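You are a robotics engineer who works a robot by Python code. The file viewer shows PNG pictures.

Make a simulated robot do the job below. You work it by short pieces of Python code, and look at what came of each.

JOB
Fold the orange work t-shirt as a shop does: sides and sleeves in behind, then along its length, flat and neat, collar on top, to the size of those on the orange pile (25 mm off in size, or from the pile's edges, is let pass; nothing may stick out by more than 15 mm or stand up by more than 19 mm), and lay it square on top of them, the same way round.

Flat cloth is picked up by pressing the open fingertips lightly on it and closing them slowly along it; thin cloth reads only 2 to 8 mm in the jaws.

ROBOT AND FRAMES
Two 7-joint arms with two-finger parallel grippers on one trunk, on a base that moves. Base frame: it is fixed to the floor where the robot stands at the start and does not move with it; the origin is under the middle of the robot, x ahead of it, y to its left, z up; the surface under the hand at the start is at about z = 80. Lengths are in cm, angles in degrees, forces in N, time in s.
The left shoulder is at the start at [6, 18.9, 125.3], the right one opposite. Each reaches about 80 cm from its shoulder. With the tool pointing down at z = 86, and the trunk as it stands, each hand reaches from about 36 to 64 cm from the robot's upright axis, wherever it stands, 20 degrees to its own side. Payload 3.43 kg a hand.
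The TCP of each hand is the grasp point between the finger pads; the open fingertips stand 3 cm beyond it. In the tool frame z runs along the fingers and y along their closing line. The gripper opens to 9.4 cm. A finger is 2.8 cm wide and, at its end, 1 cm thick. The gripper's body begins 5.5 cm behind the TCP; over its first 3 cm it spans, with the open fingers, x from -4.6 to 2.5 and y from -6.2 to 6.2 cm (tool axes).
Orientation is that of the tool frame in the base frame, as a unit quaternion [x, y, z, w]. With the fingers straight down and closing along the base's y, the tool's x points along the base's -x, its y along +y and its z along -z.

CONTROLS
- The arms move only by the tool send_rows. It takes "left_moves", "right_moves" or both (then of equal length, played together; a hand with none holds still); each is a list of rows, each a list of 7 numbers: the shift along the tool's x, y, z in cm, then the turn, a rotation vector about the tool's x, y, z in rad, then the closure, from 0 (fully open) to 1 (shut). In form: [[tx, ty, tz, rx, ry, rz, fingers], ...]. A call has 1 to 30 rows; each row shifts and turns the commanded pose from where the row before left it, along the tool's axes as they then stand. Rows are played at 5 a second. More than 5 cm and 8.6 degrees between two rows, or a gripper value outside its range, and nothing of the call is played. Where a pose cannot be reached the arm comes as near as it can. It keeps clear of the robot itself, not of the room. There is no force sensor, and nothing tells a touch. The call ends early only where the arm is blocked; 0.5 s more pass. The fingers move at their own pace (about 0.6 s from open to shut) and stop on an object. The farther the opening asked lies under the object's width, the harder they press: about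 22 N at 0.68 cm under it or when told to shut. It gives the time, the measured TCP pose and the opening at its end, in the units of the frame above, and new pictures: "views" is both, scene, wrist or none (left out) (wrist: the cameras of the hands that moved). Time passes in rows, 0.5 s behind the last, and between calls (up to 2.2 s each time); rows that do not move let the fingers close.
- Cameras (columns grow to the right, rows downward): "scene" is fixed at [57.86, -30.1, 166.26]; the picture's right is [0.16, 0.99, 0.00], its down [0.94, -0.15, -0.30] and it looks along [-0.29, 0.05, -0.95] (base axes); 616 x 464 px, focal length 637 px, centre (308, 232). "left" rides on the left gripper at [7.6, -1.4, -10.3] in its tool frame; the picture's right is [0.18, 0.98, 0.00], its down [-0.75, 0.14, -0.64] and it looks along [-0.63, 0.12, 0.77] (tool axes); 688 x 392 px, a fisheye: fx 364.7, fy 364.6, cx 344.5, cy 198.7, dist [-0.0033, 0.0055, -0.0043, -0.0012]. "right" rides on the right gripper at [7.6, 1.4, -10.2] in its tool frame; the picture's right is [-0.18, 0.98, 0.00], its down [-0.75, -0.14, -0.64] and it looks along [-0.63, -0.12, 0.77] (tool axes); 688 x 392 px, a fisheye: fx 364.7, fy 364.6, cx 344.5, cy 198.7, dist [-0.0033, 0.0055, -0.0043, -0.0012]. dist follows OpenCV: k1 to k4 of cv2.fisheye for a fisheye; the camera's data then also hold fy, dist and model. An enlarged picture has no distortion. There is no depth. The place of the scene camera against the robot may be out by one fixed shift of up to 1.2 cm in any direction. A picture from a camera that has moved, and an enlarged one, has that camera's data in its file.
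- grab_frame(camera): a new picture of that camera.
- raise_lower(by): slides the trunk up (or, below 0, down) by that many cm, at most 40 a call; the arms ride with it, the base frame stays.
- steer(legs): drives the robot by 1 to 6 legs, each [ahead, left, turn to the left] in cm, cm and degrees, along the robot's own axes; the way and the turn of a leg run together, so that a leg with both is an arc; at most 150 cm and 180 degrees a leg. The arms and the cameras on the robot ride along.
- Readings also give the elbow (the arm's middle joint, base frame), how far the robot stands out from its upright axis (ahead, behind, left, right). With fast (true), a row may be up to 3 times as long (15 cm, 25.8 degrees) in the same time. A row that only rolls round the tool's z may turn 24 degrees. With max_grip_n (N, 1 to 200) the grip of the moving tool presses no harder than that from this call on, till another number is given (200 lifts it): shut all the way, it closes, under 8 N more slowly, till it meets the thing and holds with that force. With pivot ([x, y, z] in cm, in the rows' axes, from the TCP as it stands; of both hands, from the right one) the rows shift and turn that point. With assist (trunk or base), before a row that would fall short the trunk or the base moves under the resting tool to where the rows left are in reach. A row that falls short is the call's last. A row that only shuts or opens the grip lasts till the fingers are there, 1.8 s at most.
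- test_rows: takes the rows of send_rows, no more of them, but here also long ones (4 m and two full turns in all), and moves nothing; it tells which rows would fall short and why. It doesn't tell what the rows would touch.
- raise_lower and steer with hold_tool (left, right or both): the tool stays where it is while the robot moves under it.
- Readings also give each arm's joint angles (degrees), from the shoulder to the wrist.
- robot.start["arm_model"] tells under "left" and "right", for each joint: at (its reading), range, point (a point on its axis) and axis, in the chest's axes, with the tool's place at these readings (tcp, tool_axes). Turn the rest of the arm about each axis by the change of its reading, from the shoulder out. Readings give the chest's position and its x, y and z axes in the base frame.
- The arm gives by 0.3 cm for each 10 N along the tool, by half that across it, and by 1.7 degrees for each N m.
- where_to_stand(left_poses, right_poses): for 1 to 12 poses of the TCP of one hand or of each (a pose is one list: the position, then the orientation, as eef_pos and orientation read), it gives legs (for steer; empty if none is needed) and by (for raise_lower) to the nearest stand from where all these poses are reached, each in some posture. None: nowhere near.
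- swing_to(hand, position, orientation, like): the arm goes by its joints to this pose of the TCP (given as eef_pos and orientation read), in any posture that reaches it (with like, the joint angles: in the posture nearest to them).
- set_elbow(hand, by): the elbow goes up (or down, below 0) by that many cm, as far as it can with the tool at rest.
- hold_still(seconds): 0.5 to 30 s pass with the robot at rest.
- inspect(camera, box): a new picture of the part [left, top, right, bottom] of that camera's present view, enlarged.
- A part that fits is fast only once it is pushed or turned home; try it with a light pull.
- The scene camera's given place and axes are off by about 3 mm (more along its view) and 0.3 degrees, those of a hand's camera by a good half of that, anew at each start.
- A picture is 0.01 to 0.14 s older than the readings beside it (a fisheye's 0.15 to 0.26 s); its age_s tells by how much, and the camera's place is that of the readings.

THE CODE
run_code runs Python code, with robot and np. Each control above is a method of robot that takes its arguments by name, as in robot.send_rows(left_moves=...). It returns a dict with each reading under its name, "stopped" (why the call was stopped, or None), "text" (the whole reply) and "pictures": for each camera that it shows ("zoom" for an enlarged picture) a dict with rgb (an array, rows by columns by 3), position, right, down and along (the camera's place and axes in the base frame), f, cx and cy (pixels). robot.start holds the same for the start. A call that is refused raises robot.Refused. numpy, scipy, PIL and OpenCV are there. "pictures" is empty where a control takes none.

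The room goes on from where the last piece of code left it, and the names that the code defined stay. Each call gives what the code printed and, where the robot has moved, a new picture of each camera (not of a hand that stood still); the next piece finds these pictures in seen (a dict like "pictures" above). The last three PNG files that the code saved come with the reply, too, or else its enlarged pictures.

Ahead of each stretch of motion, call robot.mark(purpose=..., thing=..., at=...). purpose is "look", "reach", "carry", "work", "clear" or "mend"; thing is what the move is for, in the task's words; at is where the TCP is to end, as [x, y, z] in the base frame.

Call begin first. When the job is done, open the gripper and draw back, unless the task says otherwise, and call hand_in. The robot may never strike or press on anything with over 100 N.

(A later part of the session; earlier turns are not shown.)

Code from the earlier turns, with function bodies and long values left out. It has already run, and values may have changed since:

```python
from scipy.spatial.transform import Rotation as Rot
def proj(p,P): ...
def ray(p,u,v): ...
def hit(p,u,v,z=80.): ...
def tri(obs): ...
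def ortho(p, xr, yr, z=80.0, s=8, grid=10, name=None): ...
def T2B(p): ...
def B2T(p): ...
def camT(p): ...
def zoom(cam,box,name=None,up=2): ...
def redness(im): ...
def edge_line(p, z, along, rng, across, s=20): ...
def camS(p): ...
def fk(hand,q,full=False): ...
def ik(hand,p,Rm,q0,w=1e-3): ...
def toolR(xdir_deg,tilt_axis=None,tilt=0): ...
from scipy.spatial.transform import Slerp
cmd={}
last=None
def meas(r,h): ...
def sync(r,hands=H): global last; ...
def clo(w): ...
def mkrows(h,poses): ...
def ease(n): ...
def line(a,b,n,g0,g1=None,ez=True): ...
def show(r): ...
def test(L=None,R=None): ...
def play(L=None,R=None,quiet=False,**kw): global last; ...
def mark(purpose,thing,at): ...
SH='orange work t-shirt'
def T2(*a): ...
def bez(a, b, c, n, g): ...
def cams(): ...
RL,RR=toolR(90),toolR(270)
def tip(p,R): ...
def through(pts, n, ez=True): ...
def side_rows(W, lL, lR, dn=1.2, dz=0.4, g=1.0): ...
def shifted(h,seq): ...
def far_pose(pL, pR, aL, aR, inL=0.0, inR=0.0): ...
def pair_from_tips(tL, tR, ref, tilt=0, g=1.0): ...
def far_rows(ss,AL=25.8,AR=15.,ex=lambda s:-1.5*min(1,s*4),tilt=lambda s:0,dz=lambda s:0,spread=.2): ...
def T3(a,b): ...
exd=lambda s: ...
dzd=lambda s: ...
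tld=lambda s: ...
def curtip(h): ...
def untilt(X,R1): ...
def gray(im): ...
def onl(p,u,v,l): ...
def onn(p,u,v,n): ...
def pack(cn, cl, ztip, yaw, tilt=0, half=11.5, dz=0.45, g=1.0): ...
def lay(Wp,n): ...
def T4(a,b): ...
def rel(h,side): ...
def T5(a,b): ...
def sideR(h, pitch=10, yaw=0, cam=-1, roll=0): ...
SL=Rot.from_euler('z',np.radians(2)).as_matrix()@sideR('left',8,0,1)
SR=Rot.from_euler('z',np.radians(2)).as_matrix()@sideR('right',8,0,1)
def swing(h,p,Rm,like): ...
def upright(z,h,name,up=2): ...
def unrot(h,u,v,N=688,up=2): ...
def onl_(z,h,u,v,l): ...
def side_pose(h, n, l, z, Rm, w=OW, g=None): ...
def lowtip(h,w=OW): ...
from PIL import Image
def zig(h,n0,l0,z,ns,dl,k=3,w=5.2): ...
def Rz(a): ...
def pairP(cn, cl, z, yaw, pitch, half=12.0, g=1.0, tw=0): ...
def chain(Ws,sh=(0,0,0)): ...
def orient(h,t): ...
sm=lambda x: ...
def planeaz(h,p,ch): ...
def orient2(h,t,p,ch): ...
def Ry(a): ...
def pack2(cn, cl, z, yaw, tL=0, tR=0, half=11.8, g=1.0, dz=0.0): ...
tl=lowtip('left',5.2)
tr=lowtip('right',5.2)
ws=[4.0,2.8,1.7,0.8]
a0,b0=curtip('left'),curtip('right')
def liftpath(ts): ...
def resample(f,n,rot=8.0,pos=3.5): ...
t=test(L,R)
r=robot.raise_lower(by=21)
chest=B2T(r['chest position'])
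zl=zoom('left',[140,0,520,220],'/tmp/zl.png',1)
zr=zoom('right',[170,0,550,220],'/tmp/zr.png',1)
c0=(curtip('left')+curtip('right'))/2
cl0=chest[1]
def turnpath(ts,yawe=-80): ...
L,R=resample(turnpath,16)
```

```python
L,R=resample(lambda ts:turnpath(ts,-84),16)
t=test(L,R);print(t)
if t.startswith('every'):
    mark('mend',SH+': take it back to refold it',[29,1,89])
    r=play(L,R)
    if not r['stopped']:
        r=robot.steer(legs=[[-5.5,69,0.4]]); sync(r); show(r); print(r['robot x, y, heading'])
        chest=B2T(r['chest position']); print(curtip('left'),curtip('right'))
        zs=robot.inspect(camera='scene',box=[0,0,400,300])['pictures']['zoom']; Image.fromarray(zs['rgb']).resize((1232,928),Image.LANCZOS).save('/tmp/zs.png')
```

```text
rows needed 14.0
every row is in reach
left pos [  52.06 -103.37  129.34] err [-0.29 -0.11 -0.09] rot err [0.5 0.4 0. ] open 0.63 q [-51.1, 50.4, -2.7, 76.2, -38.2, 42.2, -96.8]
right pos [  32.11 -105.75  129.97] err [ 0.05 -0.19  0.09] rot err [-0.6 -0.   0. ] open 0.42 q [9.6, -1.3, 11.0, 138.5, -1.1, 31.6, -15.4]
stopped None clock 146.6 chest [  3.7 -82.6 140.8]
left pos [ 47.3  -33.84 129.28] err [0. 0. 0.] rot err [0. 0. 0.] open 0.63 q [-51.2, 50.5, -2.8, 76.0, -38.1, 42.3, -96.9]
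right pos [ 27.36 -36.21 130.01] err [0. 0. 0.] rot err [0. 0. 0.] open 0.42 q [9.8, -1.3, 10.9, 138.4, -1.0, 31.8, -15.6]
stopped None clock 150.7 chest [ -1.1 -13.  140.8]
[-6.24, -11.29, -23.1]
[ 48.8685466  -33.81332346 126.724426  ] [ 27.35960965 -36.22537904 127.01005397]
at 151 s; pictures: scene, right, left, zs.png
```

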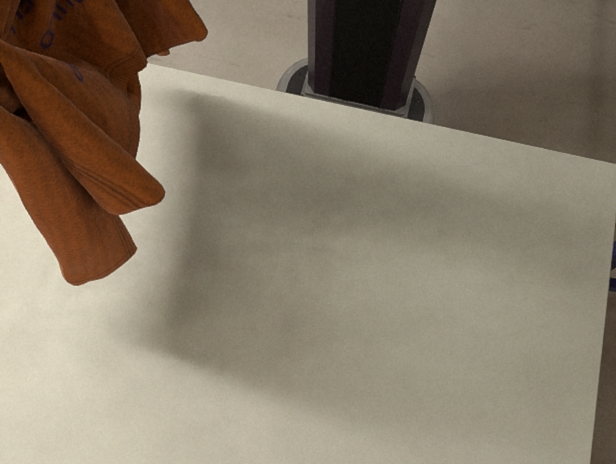

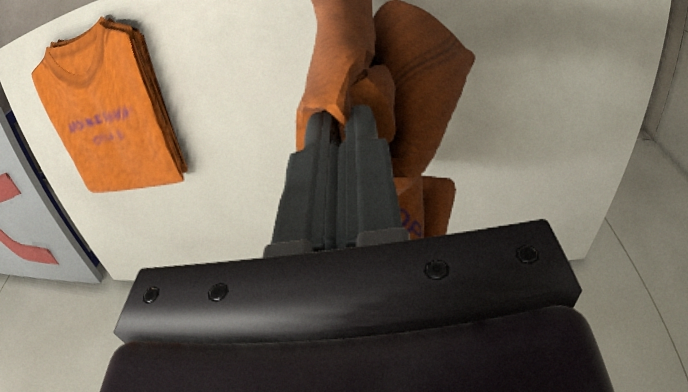

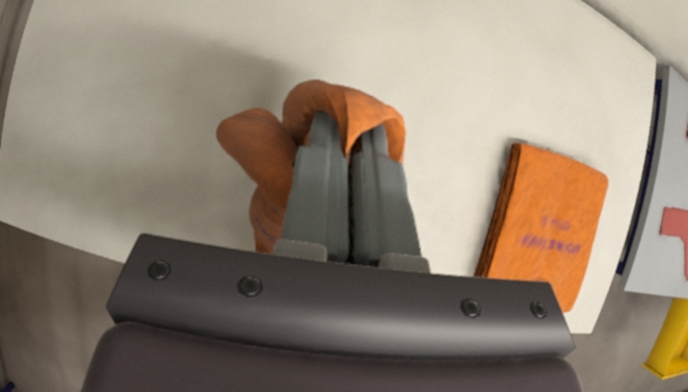

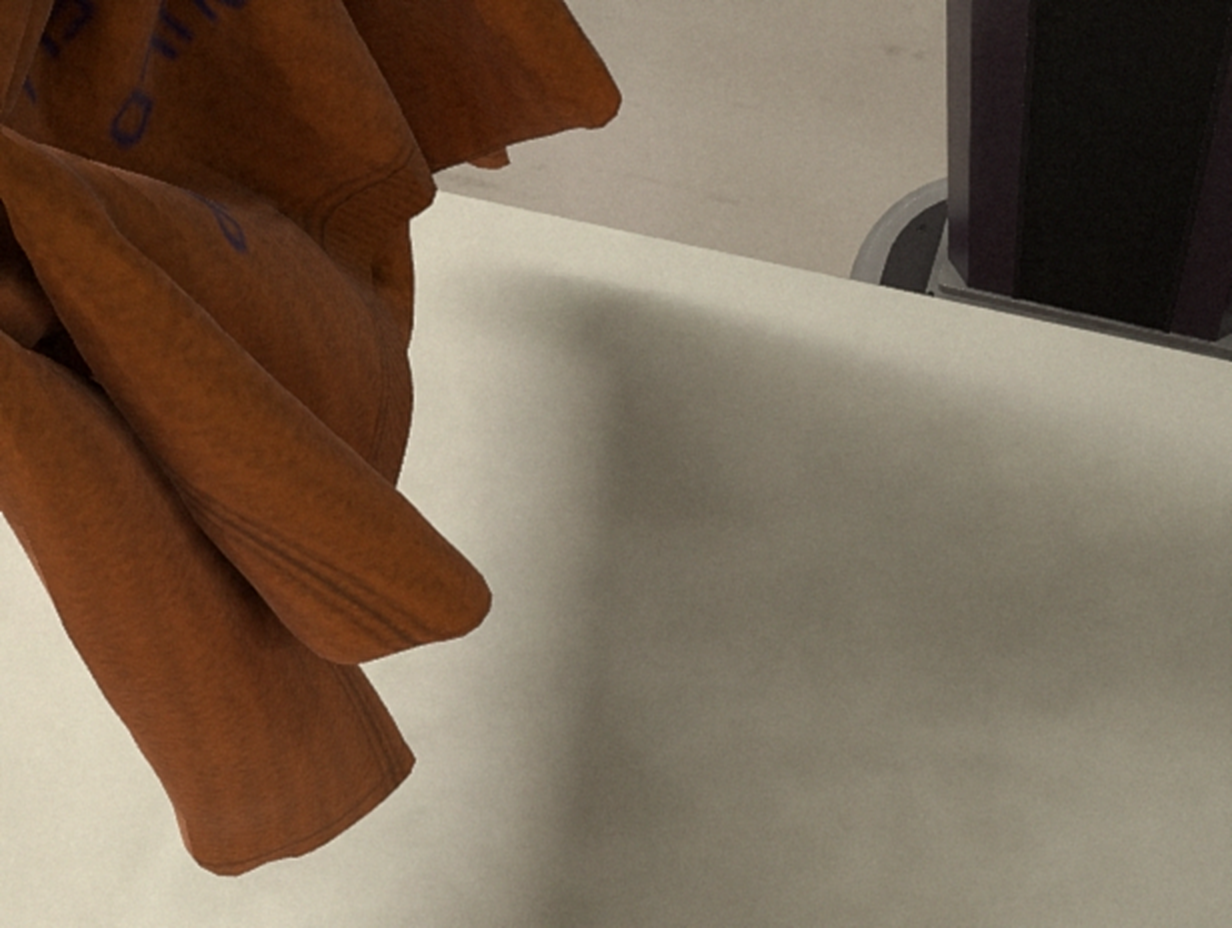

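```python
c0=(curtip('left')+curtip('right'))/2
W=through([[c0[0],c0[1],c0[2],-84,-32],[40,-33,121.5,-84,-28],[42,-25,113,-84,-19],[42.5,-16,104,-84,-10],[42.5,-7,94.5,-84,-6],[42.5,1.5,85.5,-84,-5]],24)
LR=[pack2(w[0],w[1],w[2],w[3],w[4],0,half=11) for w in W]; L=[a for a,b in LR];R=[b for a,b in LR]
t=test(L,R);print(t)
if t.startswith('every'):
    mark('mend',SH+': lay it on the table to refold it',R[-1][0])
    r=play(L,R)
    S=camS(robot.grab_frame(camera='scene')['pictures']['scene']); ortho(S,(14,70),(-60,24),z=81.5,s=14,grid=5,name='/tmp/o.png')
```

```text
every row is in reach
left pos [53.12  2.83 88.39] err [-0.06  0.18 -0.1 ] rot err [-0.2  0.1  0.6] open 0.63 q [-3.7, 101.5, -1.9, 52.4, -0.7, 23.1, -168.6]
right pos [31.6   0.57 88.45] err [ 0.04  0.22 -0.05] rot err [-0.3 -0.2 -0.2] open 0.42 q [-50.7, 86.1, 20.1, 55.7, -1.0, 18.1, 45.3]
stopped None clock 158.9 chest [ -1.  -12.5 140.4]
at 159 s; pictures: scene, right, left, o.png
```

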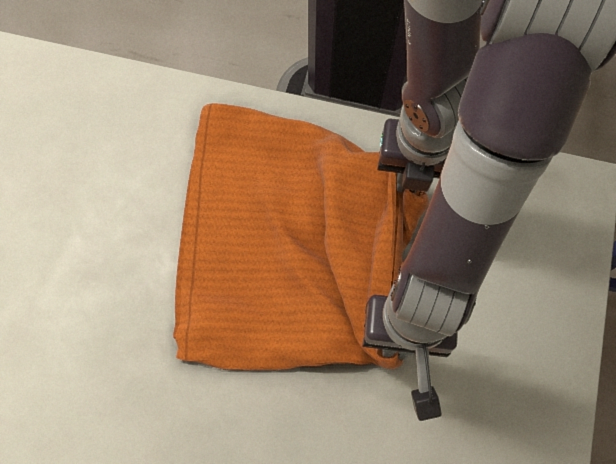

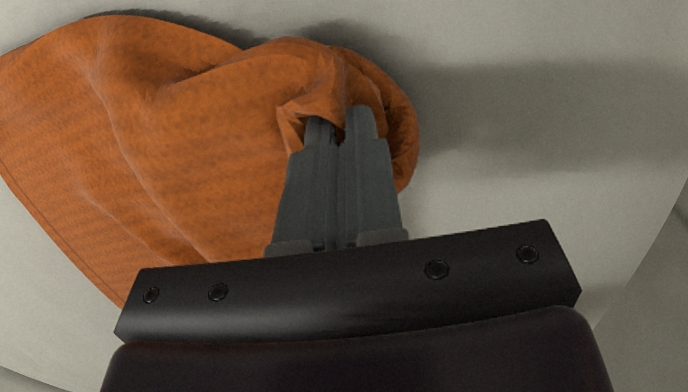

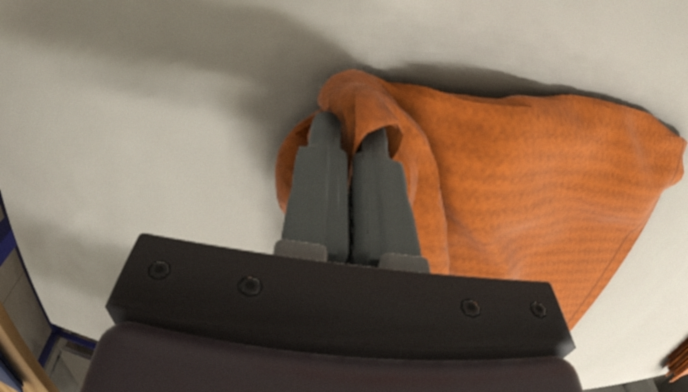

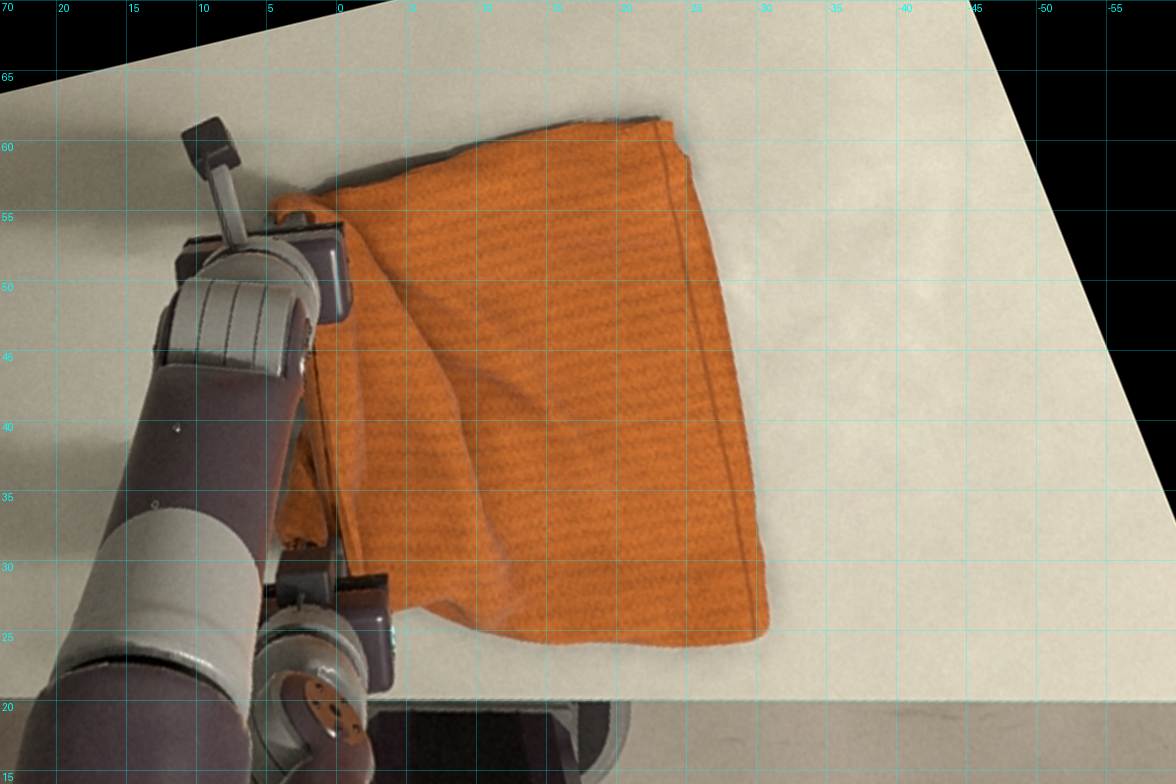

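```python
def path(h,pts,R1,n,gs,r0=0.15,r1=.9):
    # tip path through pts (first: the present tip), turning to R1 between fractions r0 and r1
    P=through([curtip(h),*pts],n); sl=Slerp([0,1],Rot.from_matrix([cmd[h][1],R1]))
    gs=list(gs)+[gs[-1]]*(n-len(gs))
    return [(*tip(P[i],sl(float(np.clip(((i+1)/n-r0)/(r1-r0),0,1))).as_matrix()),gs[i]) for i in range(n)]
tl,tr=curtip('left'),curtip('right')
G0=clo(5.4)
opn=[(cmd['left'][0],cmd['left'][1],clo(w)) for w in (2.5,4.5)],[(cmd['right'][0],cmd['right'][1],clo(w)) for w in (2.5,4.5)]
L=opn[0]+path('left',[tl+[-.3,0,4],tl+[-3,-3,10],[42,-12,97],[32,-23,93],[28.3,-27,86]],toolR(90),24,[G0],.15,.9)
R=opn[1]+path('right',[tr+[0,-.5,4],tr+[1,-6,11],[35,-24,101],[38,-42,103],[39,-52,102]],toolR(270),24,[G0],.15,.9)
print(test(L,R))
L2=L+[(*tip([28.3,-27,80.3],RL),G0)]; R2=R+[R[-1]]
print(test(L2,R2))
```

```text
every row is in reach
left hand would fall short: row 27 (row 27: the arm would meet the robot's body; short by 0.6 cm and 0.0 degrees; the last pose is in reach with the trunk moved by -25.0 cm; with assist the robot looks for a place from which the rows are in reach)
at 159 s; pictures: scene
```

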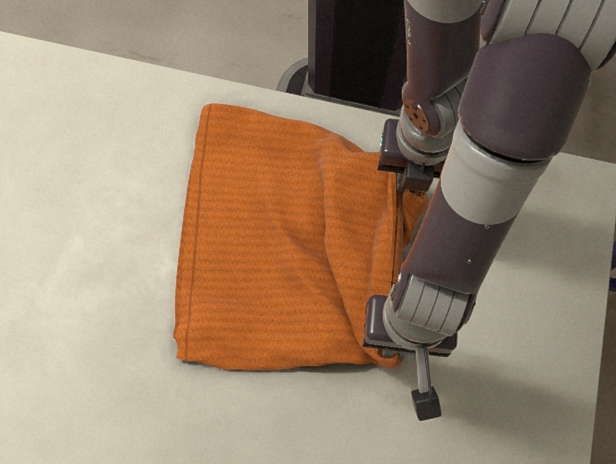

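```python
for db,dl in ((6,0),(6,5),(8,5),(8,8)):
    L2=L+[(*tip([28.3+db,-27+dl,80.3],RL),G0)]; R2=R+[R[-1]]
    print(db,dl,test(L2,R2))
```

```text
6 0 left hand would fall short: row 27 (row 27: the arm would meet the robot's body; short by 1.3 cm and 0.0 degrees; the last pose is in reach with the trunk moved by -25.0 cm; with assist the robot looks for a place from which the rows are in reach)
6 5 every row is in reach
8 5 every row is in reach
8 8 every row is in reach
at 159 s; pictures: scene
```

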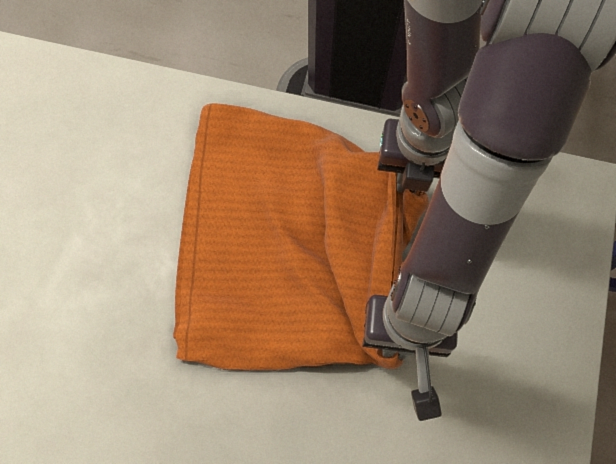

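```python
L=opn[0]+path('left',[tl+[-.3,0,4],tl+[-3,-3,8.5],[44,-9,95],[38,-17,92],[35.3,-20,88]],toolR(90),21,[G0],.12,.92)
R=opn[1]+path('right',[tr+[0,-.5,4],tr+[2,-6,11],[38,-20,100],[42,-35,102],[44,-43,101]],toolR(270),21,[G0],.12,.92)
t=test(L,R);print(t)
if t.startswith('every'):
    mark('mend',SH+': take the hem corner to unfold it',[28.3,-27,83.3])
    r=play(L,R)
    if not r['stopped']:
        r=robot.steer(legs=[[-7,-7,0.3]]); sync(r); show(r); print(r['robot x, y, heading'])
        S=camS(robot.grab_frame(camera='scene')['pictures']['scene']); ortho(S,(14,70),(-60,24),z=81.2,s=14,grid=5,name='/tmp/o.png')
        CL=camT(robot.grab_frame(camera='left')['pictures']['left']); ortho(CL,(18,42),(-40,-12),z=81,s=30,grid=2,name='/tmp/o2.png')
```

```text
every row is in reach
left pos [ 35.33 -19.98  91.02] err [0.03 0.02 0.02] rot err [-0.1  0.1  0. ] open 5.43 q [-40.1, 82.8, 12.3, 73.9, 0.5, 10.8, -49.9]
right pos [ 43.99 -42.83 104.03] err [-0.01  0.17  0.03] rot err [-0.3  0.3  0.2] open 5.4 q [15.0, 54.4, 24.4, 83.4, -1.4, 17.9, -104.3]
stopped None clock 174.3 chest [ -1.  -12.9 140.4]
left pos [ 28.03 -26.95  91.09] err [0. 0. 0.] rot err [0. 0. 0.] open 5.43 q [-40.2, 82.8, 12.3, 74.0, 0.4, 10.7, -49.7]
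right pos [ 36.75 -49.78 104.05] err [0. 0. 0.] rot err [0. 0. 0.] open 5.4 q [15.3, 54.3, 24.5, 83.5, -0.3, 17.7, -105.6]
stopped None clock 176.0 chest [ -8.4 -20.1 140.4]
[-15.21, -15.14, -22.9]
at 176 s; pictures: scene, right, left, o.png, o2.png
```

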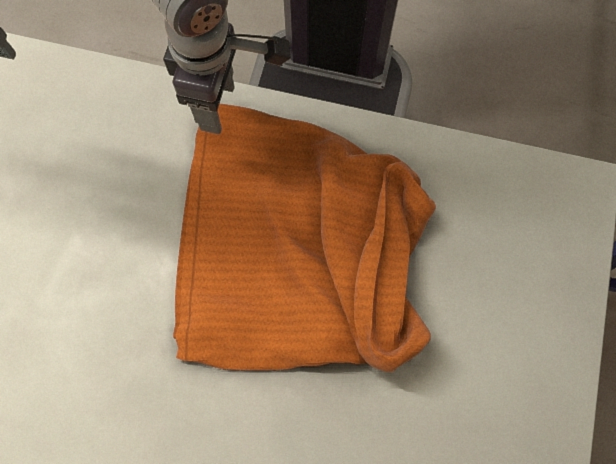

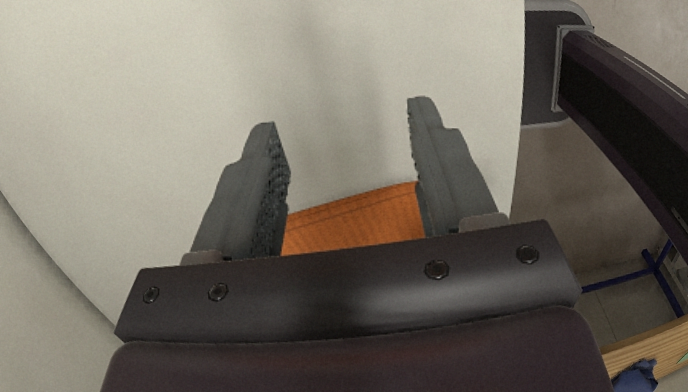

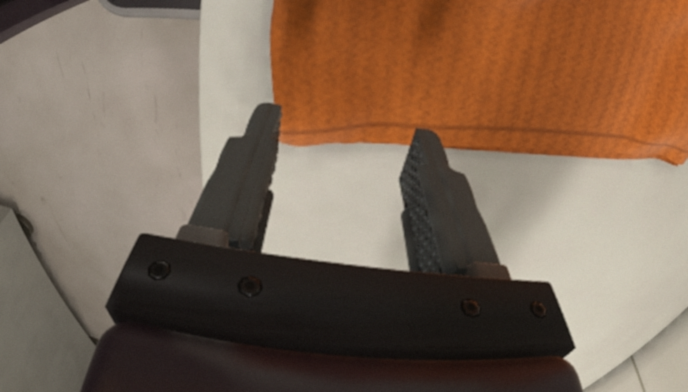

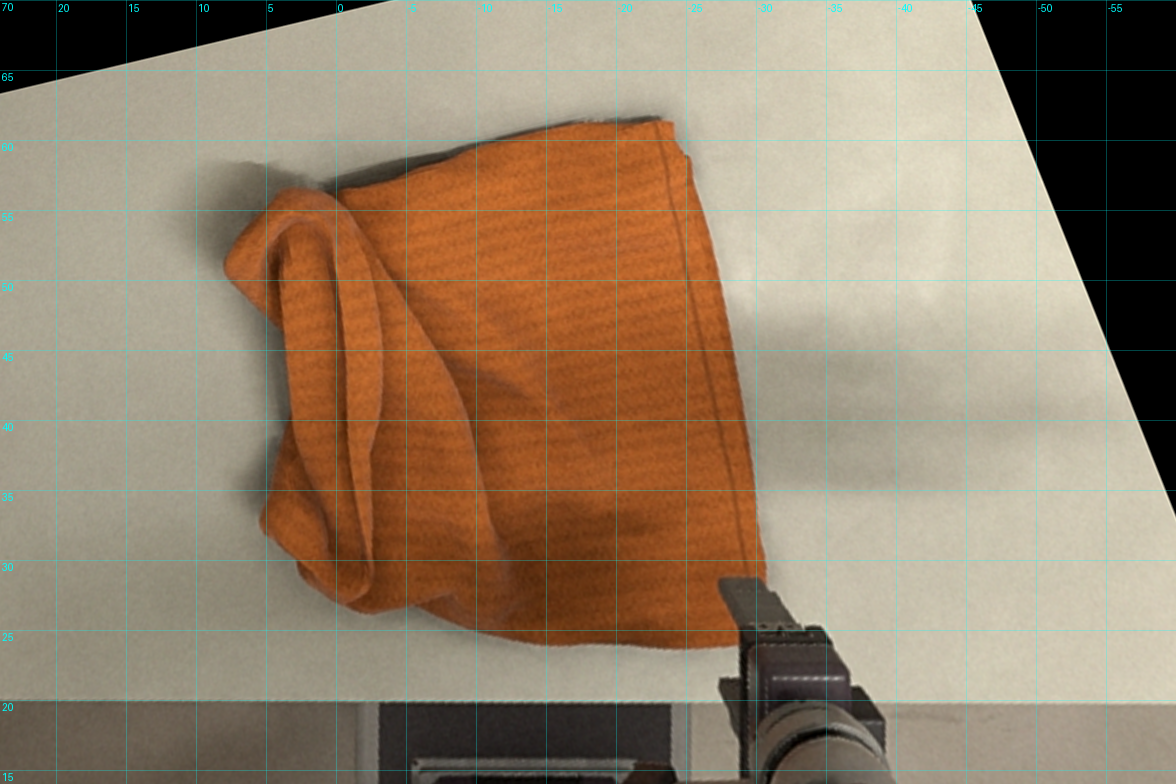

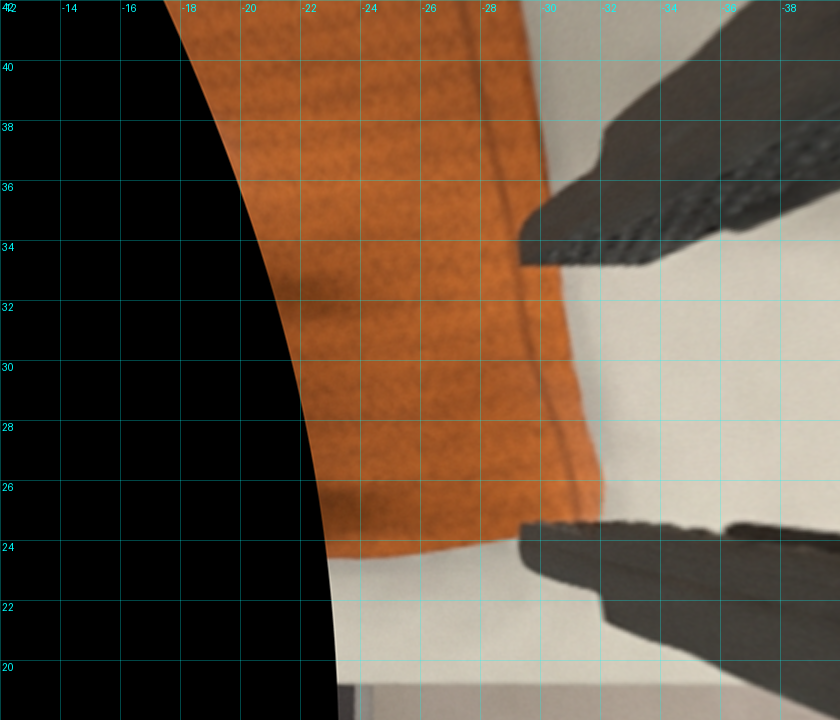

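```python
zs=robot.inspect(camera='scene',box=[340,140,460,260])['pictures']['zoom']; Image.fromarray(zs['rgb']).resize((zs['rgb'].shape[1]*2,zs['rgb'].shape[0]*2),Image.LANCZOS).save('/tmp/z1.png')
zs2=robot.inspect(camera='scene',box=[330,260,450,380])['pictures']['zoom']; Image.fromarray(zs2['rgb']).resize((zs2['rgb'].shape[1]*2,zs2['rgb'].shape[0]*2),Image.LANCZOS).save('/tmp/z2.png')
```

```text
at 176 s; pictures: z1.png, z2.png
```

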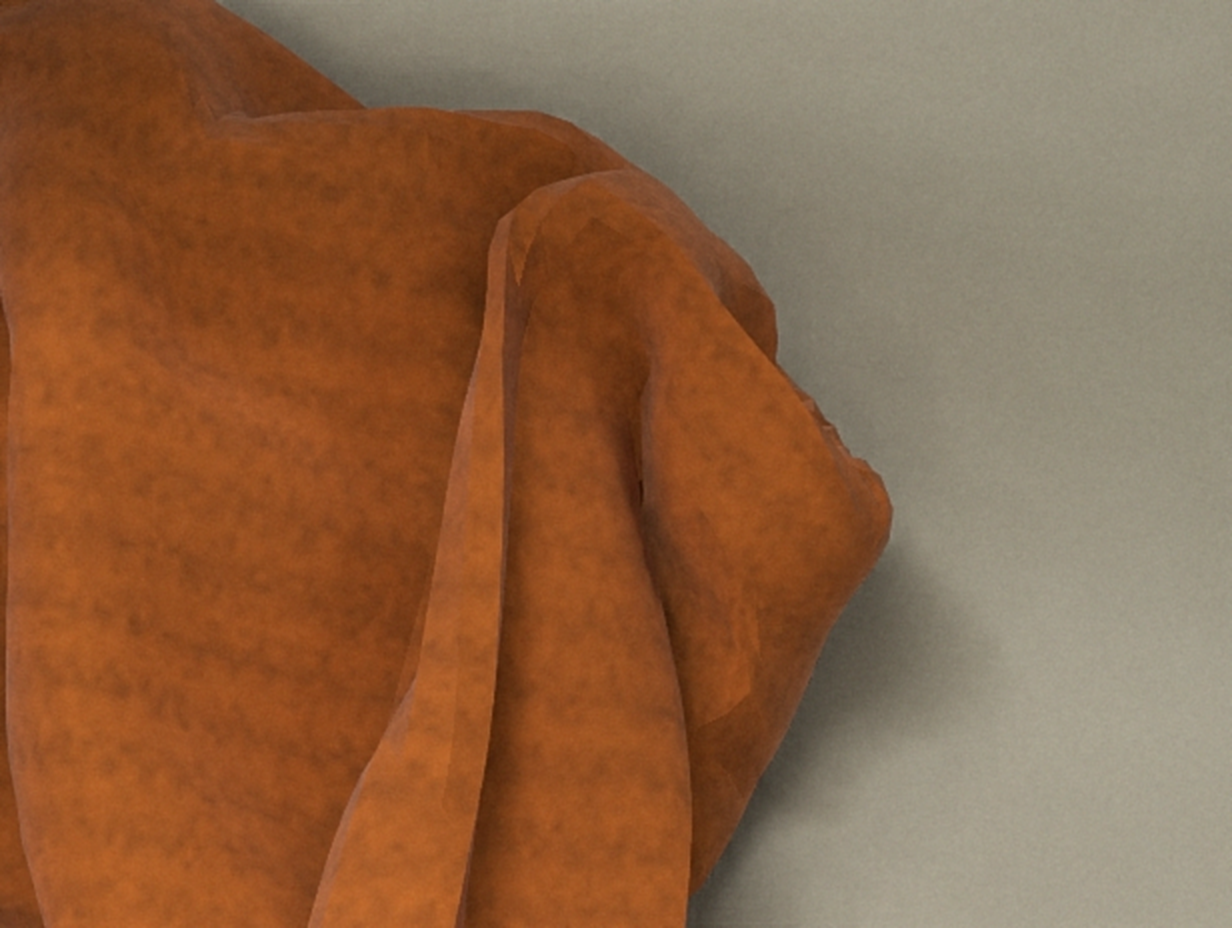

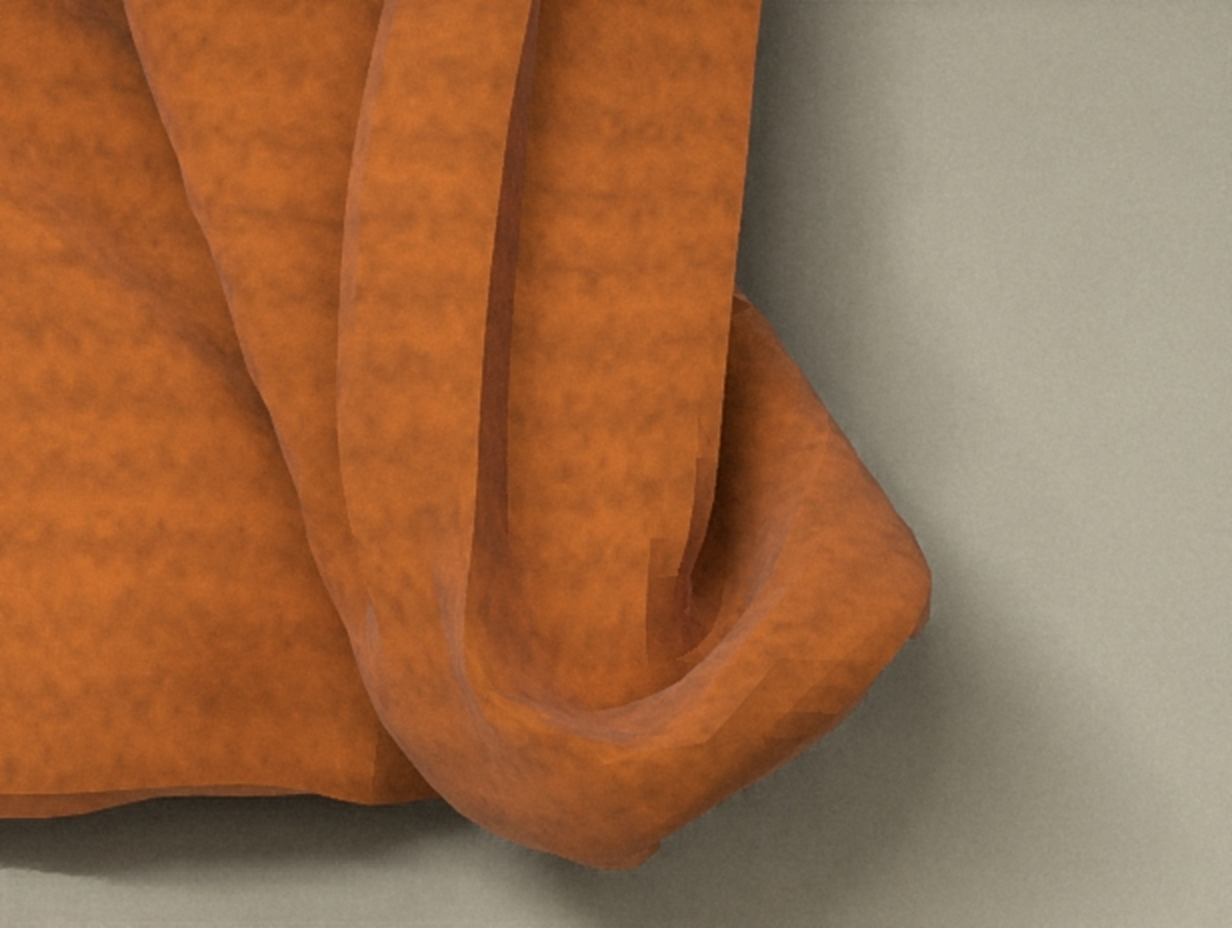

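```python
L=line(cmd['left'],([28.0,-28.2,83.35],RL),7,G0)
t=test(L);print(t)
r=play(L)
eL=meas(r,'left')[0][2]-cmd['left'][0][2]; print(eL)
zl=zoom('left',[220,20,460,200],'/tmp/z1.png',1)
```

```text
every row is in reach
left pos [ 28.14 -28.05  83.48] err [0.14 0.15 0.13] rot err [-0.1  0.1  0.3] open 5.43 q [-41.6, 101.5, 7.1, 54.5, 0.3, 16.9, -48.1]
right pos [ 36.95 -49.59 104.02] err [ 0.2   0.19 -0.03] rot err [-0.2  0.1  0.2] open 5.4 q [15.3, 54.4, 24.4, 83.4, -0.3, 17.7, -105.6]
stopped None clock 177.7 chest [ -8.2 -19.8 140.4]
0.13000000000000966
at 178 s; pictures: scene, left, z1.png
```

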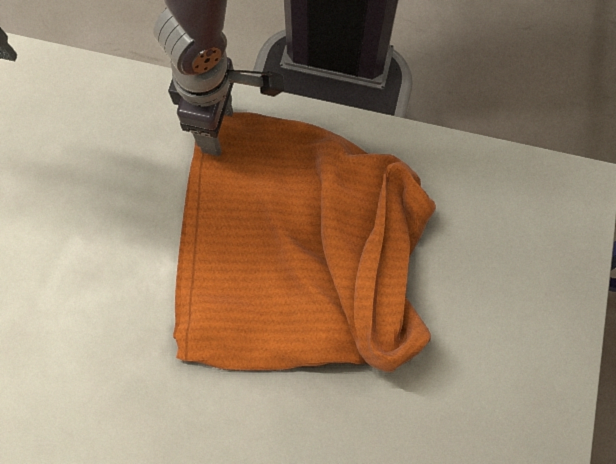

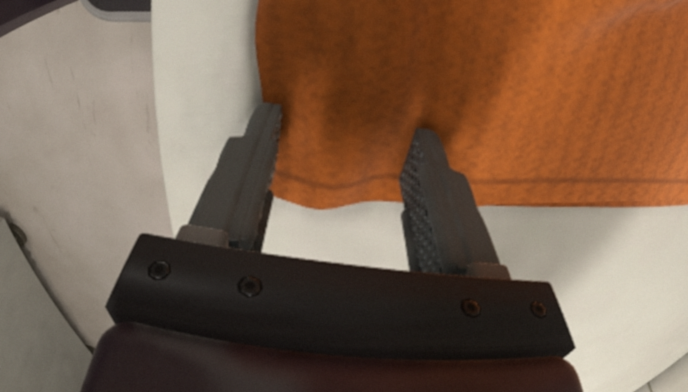

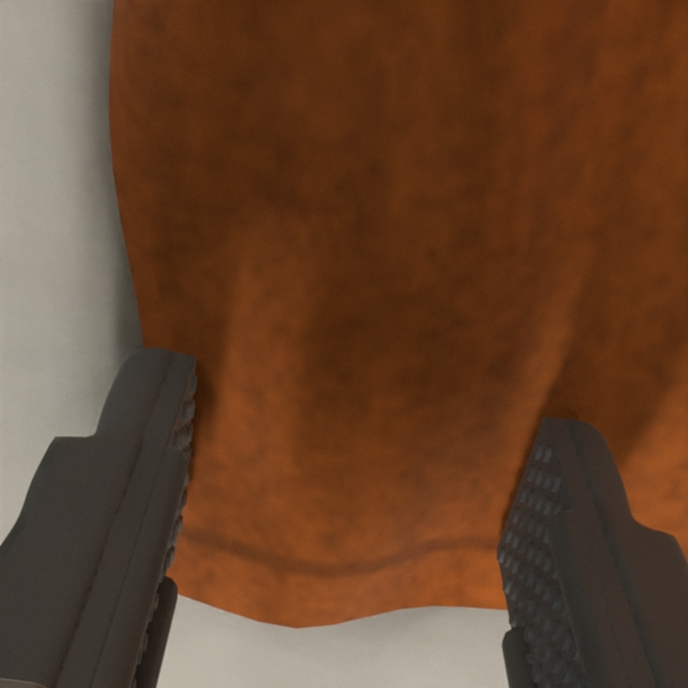

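```python
ws=[4.9,4.4,3.9,3.4,2.9,2.4,1.9,1.4,0.9,0,0]
r=play(shifted('left',[([0,0,-.12],w) for w in ws]))
if r['left_opening']>.25:
    tl=curtip('left')
    L=path('left',[tl+[.3,1,5],[29,-19,96],[30,-4,107],[30,15,112]],RL,20,[1.])
    t=test(L);print(t)
    if t.startswith('every'):
        mark('mend',SH+': open the length fold',L[-1][0])
        r=play(L)
        S=camS(robot.grab_frame(camera='scene')['pictures']['scene']); ortho(S,(14,70),(-50,24),z=81.2,s=16,grid=5,name='/tmp/o.png')
```

```text
left pos [ 28.25 -28.16  83.45] err [0.25 0.04 0.22] rot err [-0.2 -0.   0.2] open 0.66 q [-41.5, 101.7, 6.9, 54.1, 0.6, 17.0, -48.6]
right pos [ 36.95 -49.61 104.02] err [ 0.2   0.17 -0.03] rot err [-0.1  0.1  0.2] open 5.4 q [15.3, 54.4, 24.4, 83.3, -0.3, 17.8, -105.6]
stopped None clock 180.1 chest [ -8.2 -19.8 140.4]
every row is in reach
left pos [ 30.17  15.27 114.82] err [ 0.17  0.27 -0.18] rot err [-0.4  0.3  0.2] open 0.66 q [26.8, 35.4, 18.6, 107.2, 0.9, 19.1, -117.2]
right pos [ 36.98 -49.45 104.02] err [ 0.23  0.33 -0.03] rot err [-0.2  0.1  0.2] open 5.4 q [15.3, 54.3, 24.5, 83.4, -0.3, 17.7, -105.7]
stopped None clock 185.3 chest [ -8.1 -19.6 140.4]
at 186 s; pictures: scene, left, o.png
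```

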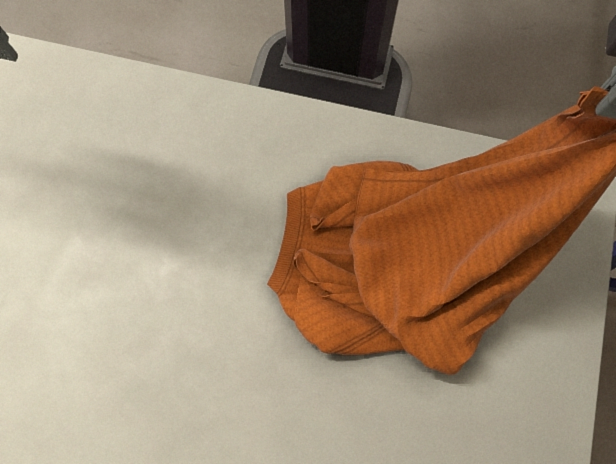

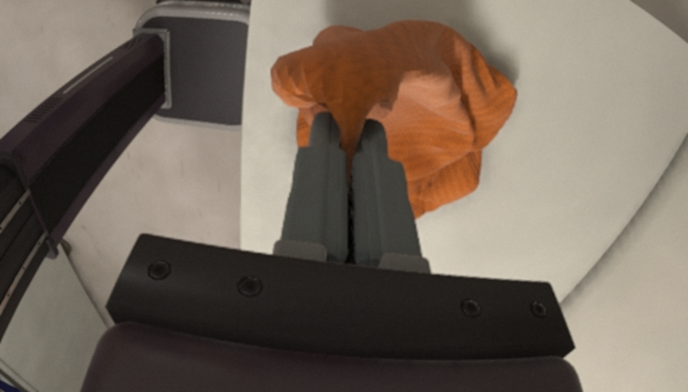

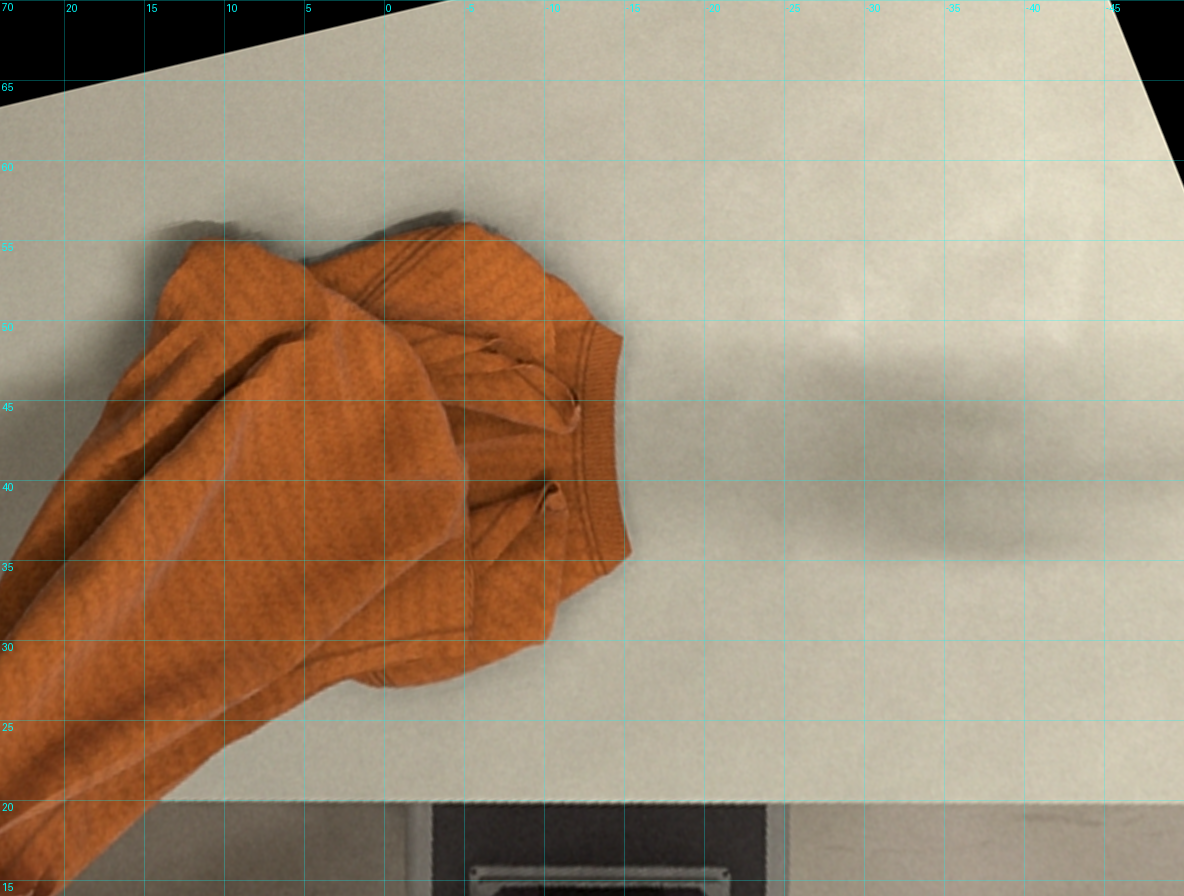

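```python
zs=robot.inspect(camera='scene',box=[255,140,445,282])['pictures']['zoom']; Image.fromarray(zs['rgb']).resize((zs['rgb'].shape[1]*2,zs['rgb'].shape[0]*2),Image.LANCZOS).save('/tmp/z1.png')
ZS1=camS(zs)
zs2=robot.inspect(camera='scene',box=[255,235,445,377])['pictures']['zoom']; Image.fromarray(zs2['rgb']).resize((zs2['rgb'].shape[1]*2,zs2['rgb'].shape[0]*2),Image.LANCZOS).save('/tmp/z2.png')
ortho(ZS1,(24,44),(-18,8),z=81.6,s=44,grid=2,name='/tmp/o.png');
```

```text
at 186 s; pictures: z1.png, z2.png, o.png
```

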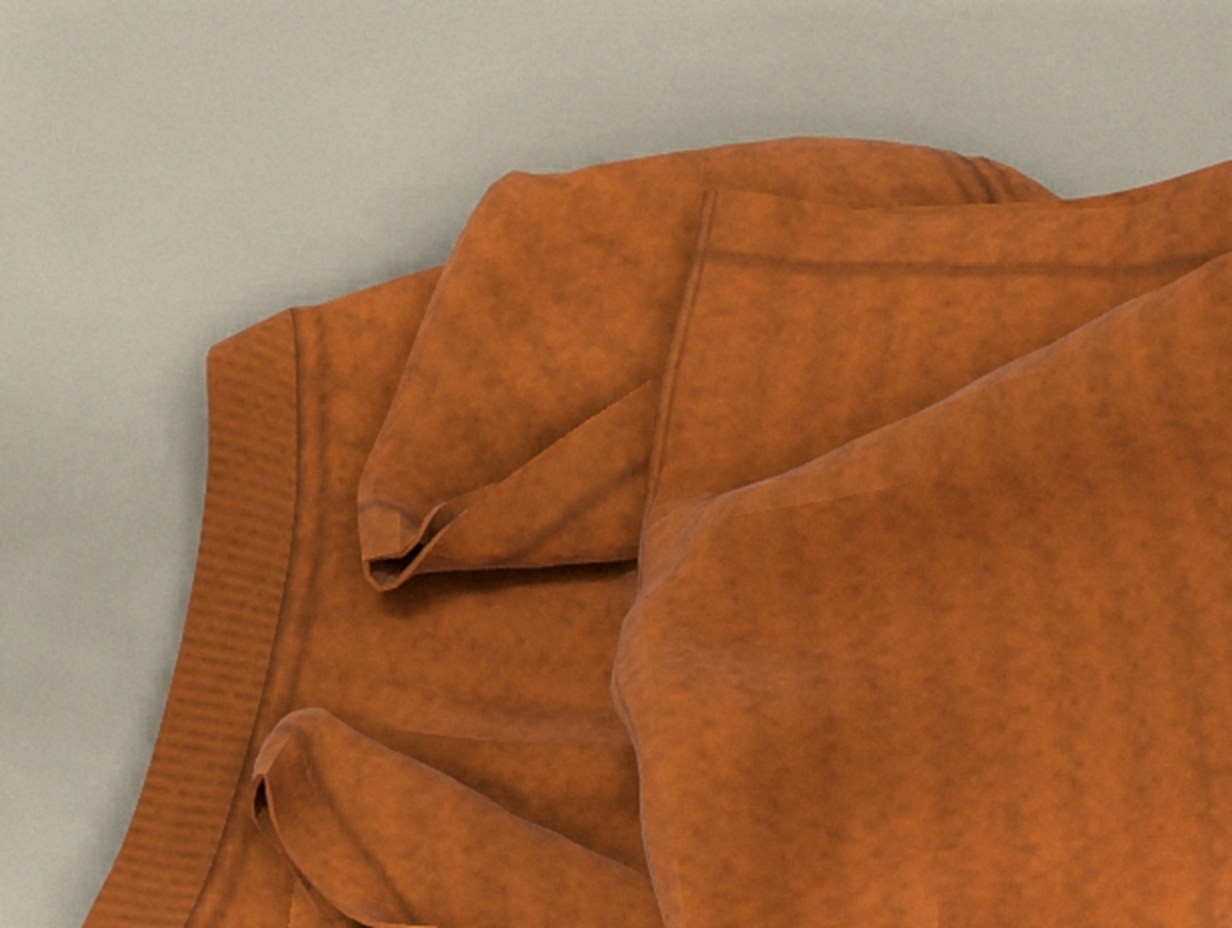

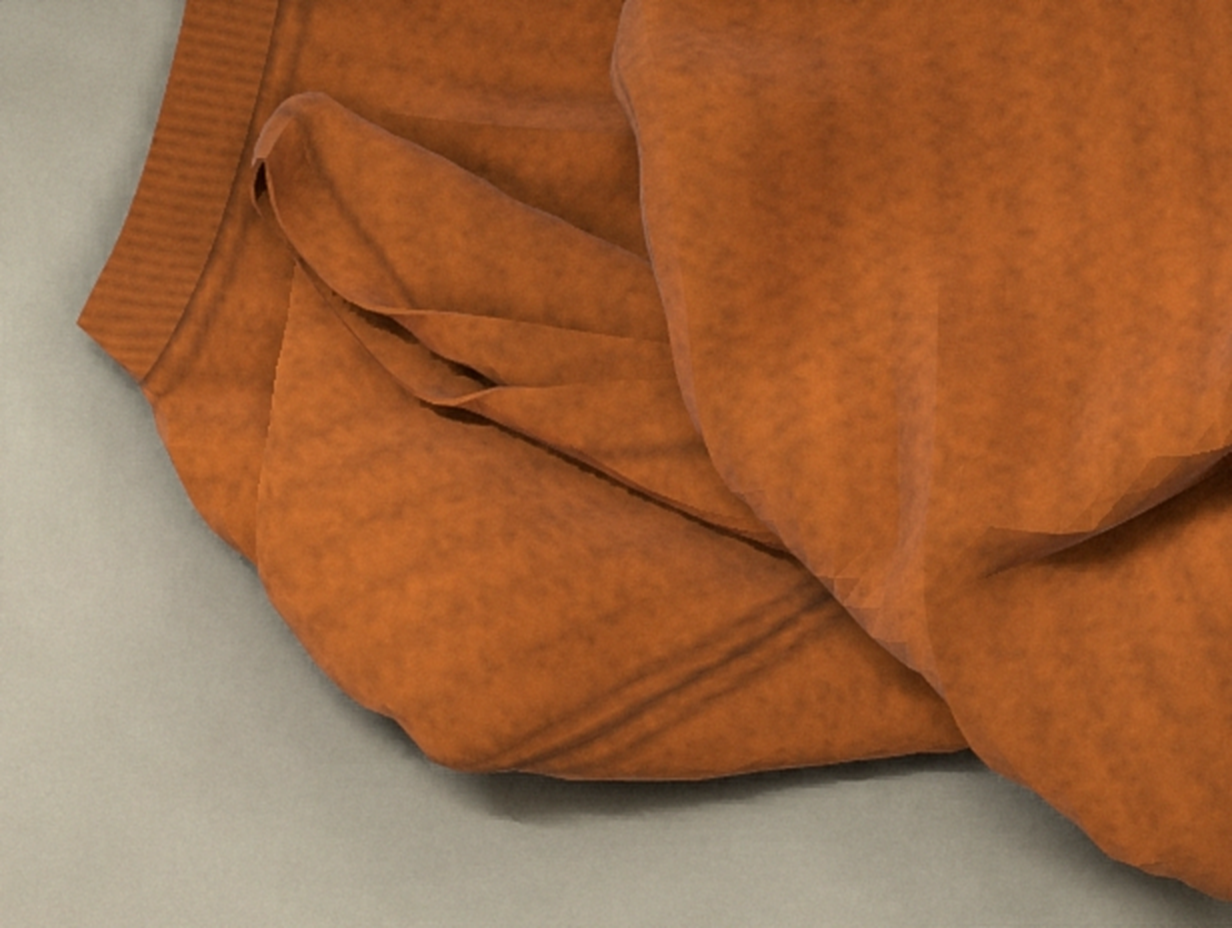

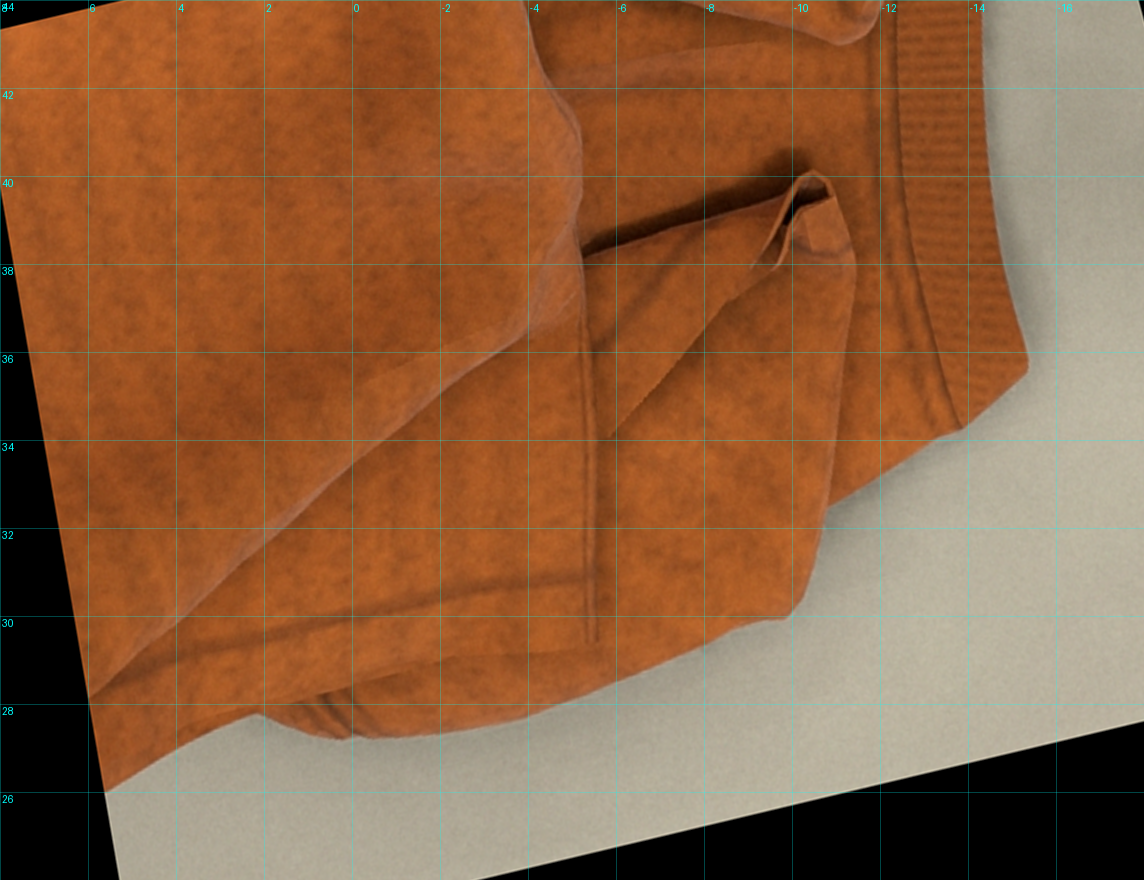

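```python
sync(last,('right',))
G2=clo(4.6)
R=bez(cmd['right'],([36.6,-13.9,88.5],RR),[37,-18,101],14,G2)
t=test(None,R+[(np.array([36.6,-13.9,83.4]),RR,G2)]);print(t)
if t.startswith('every'):
    mark('mend',SH+': take the neck point to shake it out',[36.6,-13.5,83.6])
    r=play(None,R)
    CR=zoom('right',[200,20,500,245]); ortho(CR,(28,46),(-22,-2),z=80.9,s=44,grid=2,name='/tmp/o.png')
```

```text
right hand would fall short: row 15 (row 15: the arm would meet the robot's body; short by 1.2 cm and 0.0 degrees; the last pose is in reach with the trunk moved by -10.0 cm; with assist the robot looks for a place from which the rows are in reach)
at 186 s; pictures: scene
```

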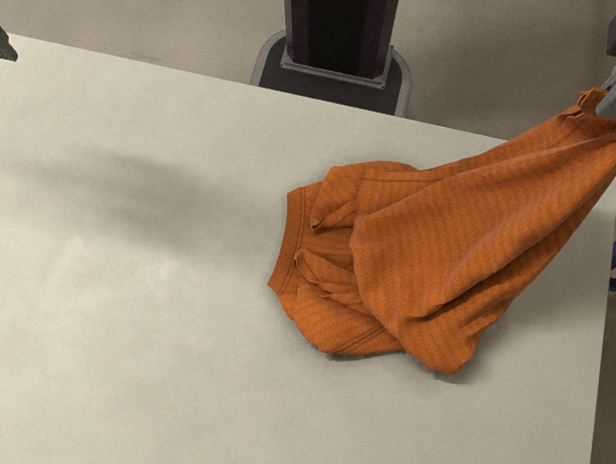

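```python
mark('mend',SH+': take the neck point to shake it out',[36.6,-13.5,83.6])
r=robot.steer(legs=[[0,5,0]]); sync(r); show(r)
S=camS(robot.grab_frame(camera='scene')['pictures']['scene']); ortho(S,(20,60),(-25,15),z=81.2,s=24,grid=5,name='/tmp/o2.png')
R=bez(cmd['right'],([36.6,-13.9,88.5],RR),[37,-18,101],13,G2)
t=test(None,R+[(np.array([36.6,-13.2,83.4]),RR,G2)]);print(t)
if t.startswith('every'):
    r=play(None,R)
    CR=zoom('right',[200,20,500,245]); ortho(CR,(28,46),(-22,-2),z=80.9,s=44,grid=2,name='/tmp/o.png')
```

```text
left pos [ 30.12  20.61 114.78] err [0. 0. 0.] rot err [0. 0. 0.] open 0.66 q [26.7, 35.2, 18.6, 107.4, 0.0, 18.9, -116.2]
right pos [ 37.03 -44.12 104.14] err [0. 0. 0.] rot err [0. 0. 0.] open 5.4 q [15.3, 54.3, 24.5, 83.4, -0.3, 17.7, -105.6]
stopped None clock 187.2 chest [ -8.1 -14.2 140.4]
every row is in reach
left pos [ 30.17  20.34 114.84] err [ 0.05 -0.27  0.06] rot err [ 0.1  0.1 -0. ] open 0.66 q [26.6, 35.1, 18.6, 107.4, -0.1, 18.9, -116.1]
right pos [ 36.65 -14.27  88.53] err [ 0.05 -0.37  0.03] rot err [ 0.1 -0.1  0.2] open 4.62 q [-26.4, 88.7, 17.3, 52.7, 0.2, 21.1, -64.1]
stopped None clock 191.8 chest [ -8.1 -14.5 140.4]
at 192 s; pictures: scene, right, left, o2.png, o.png
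```

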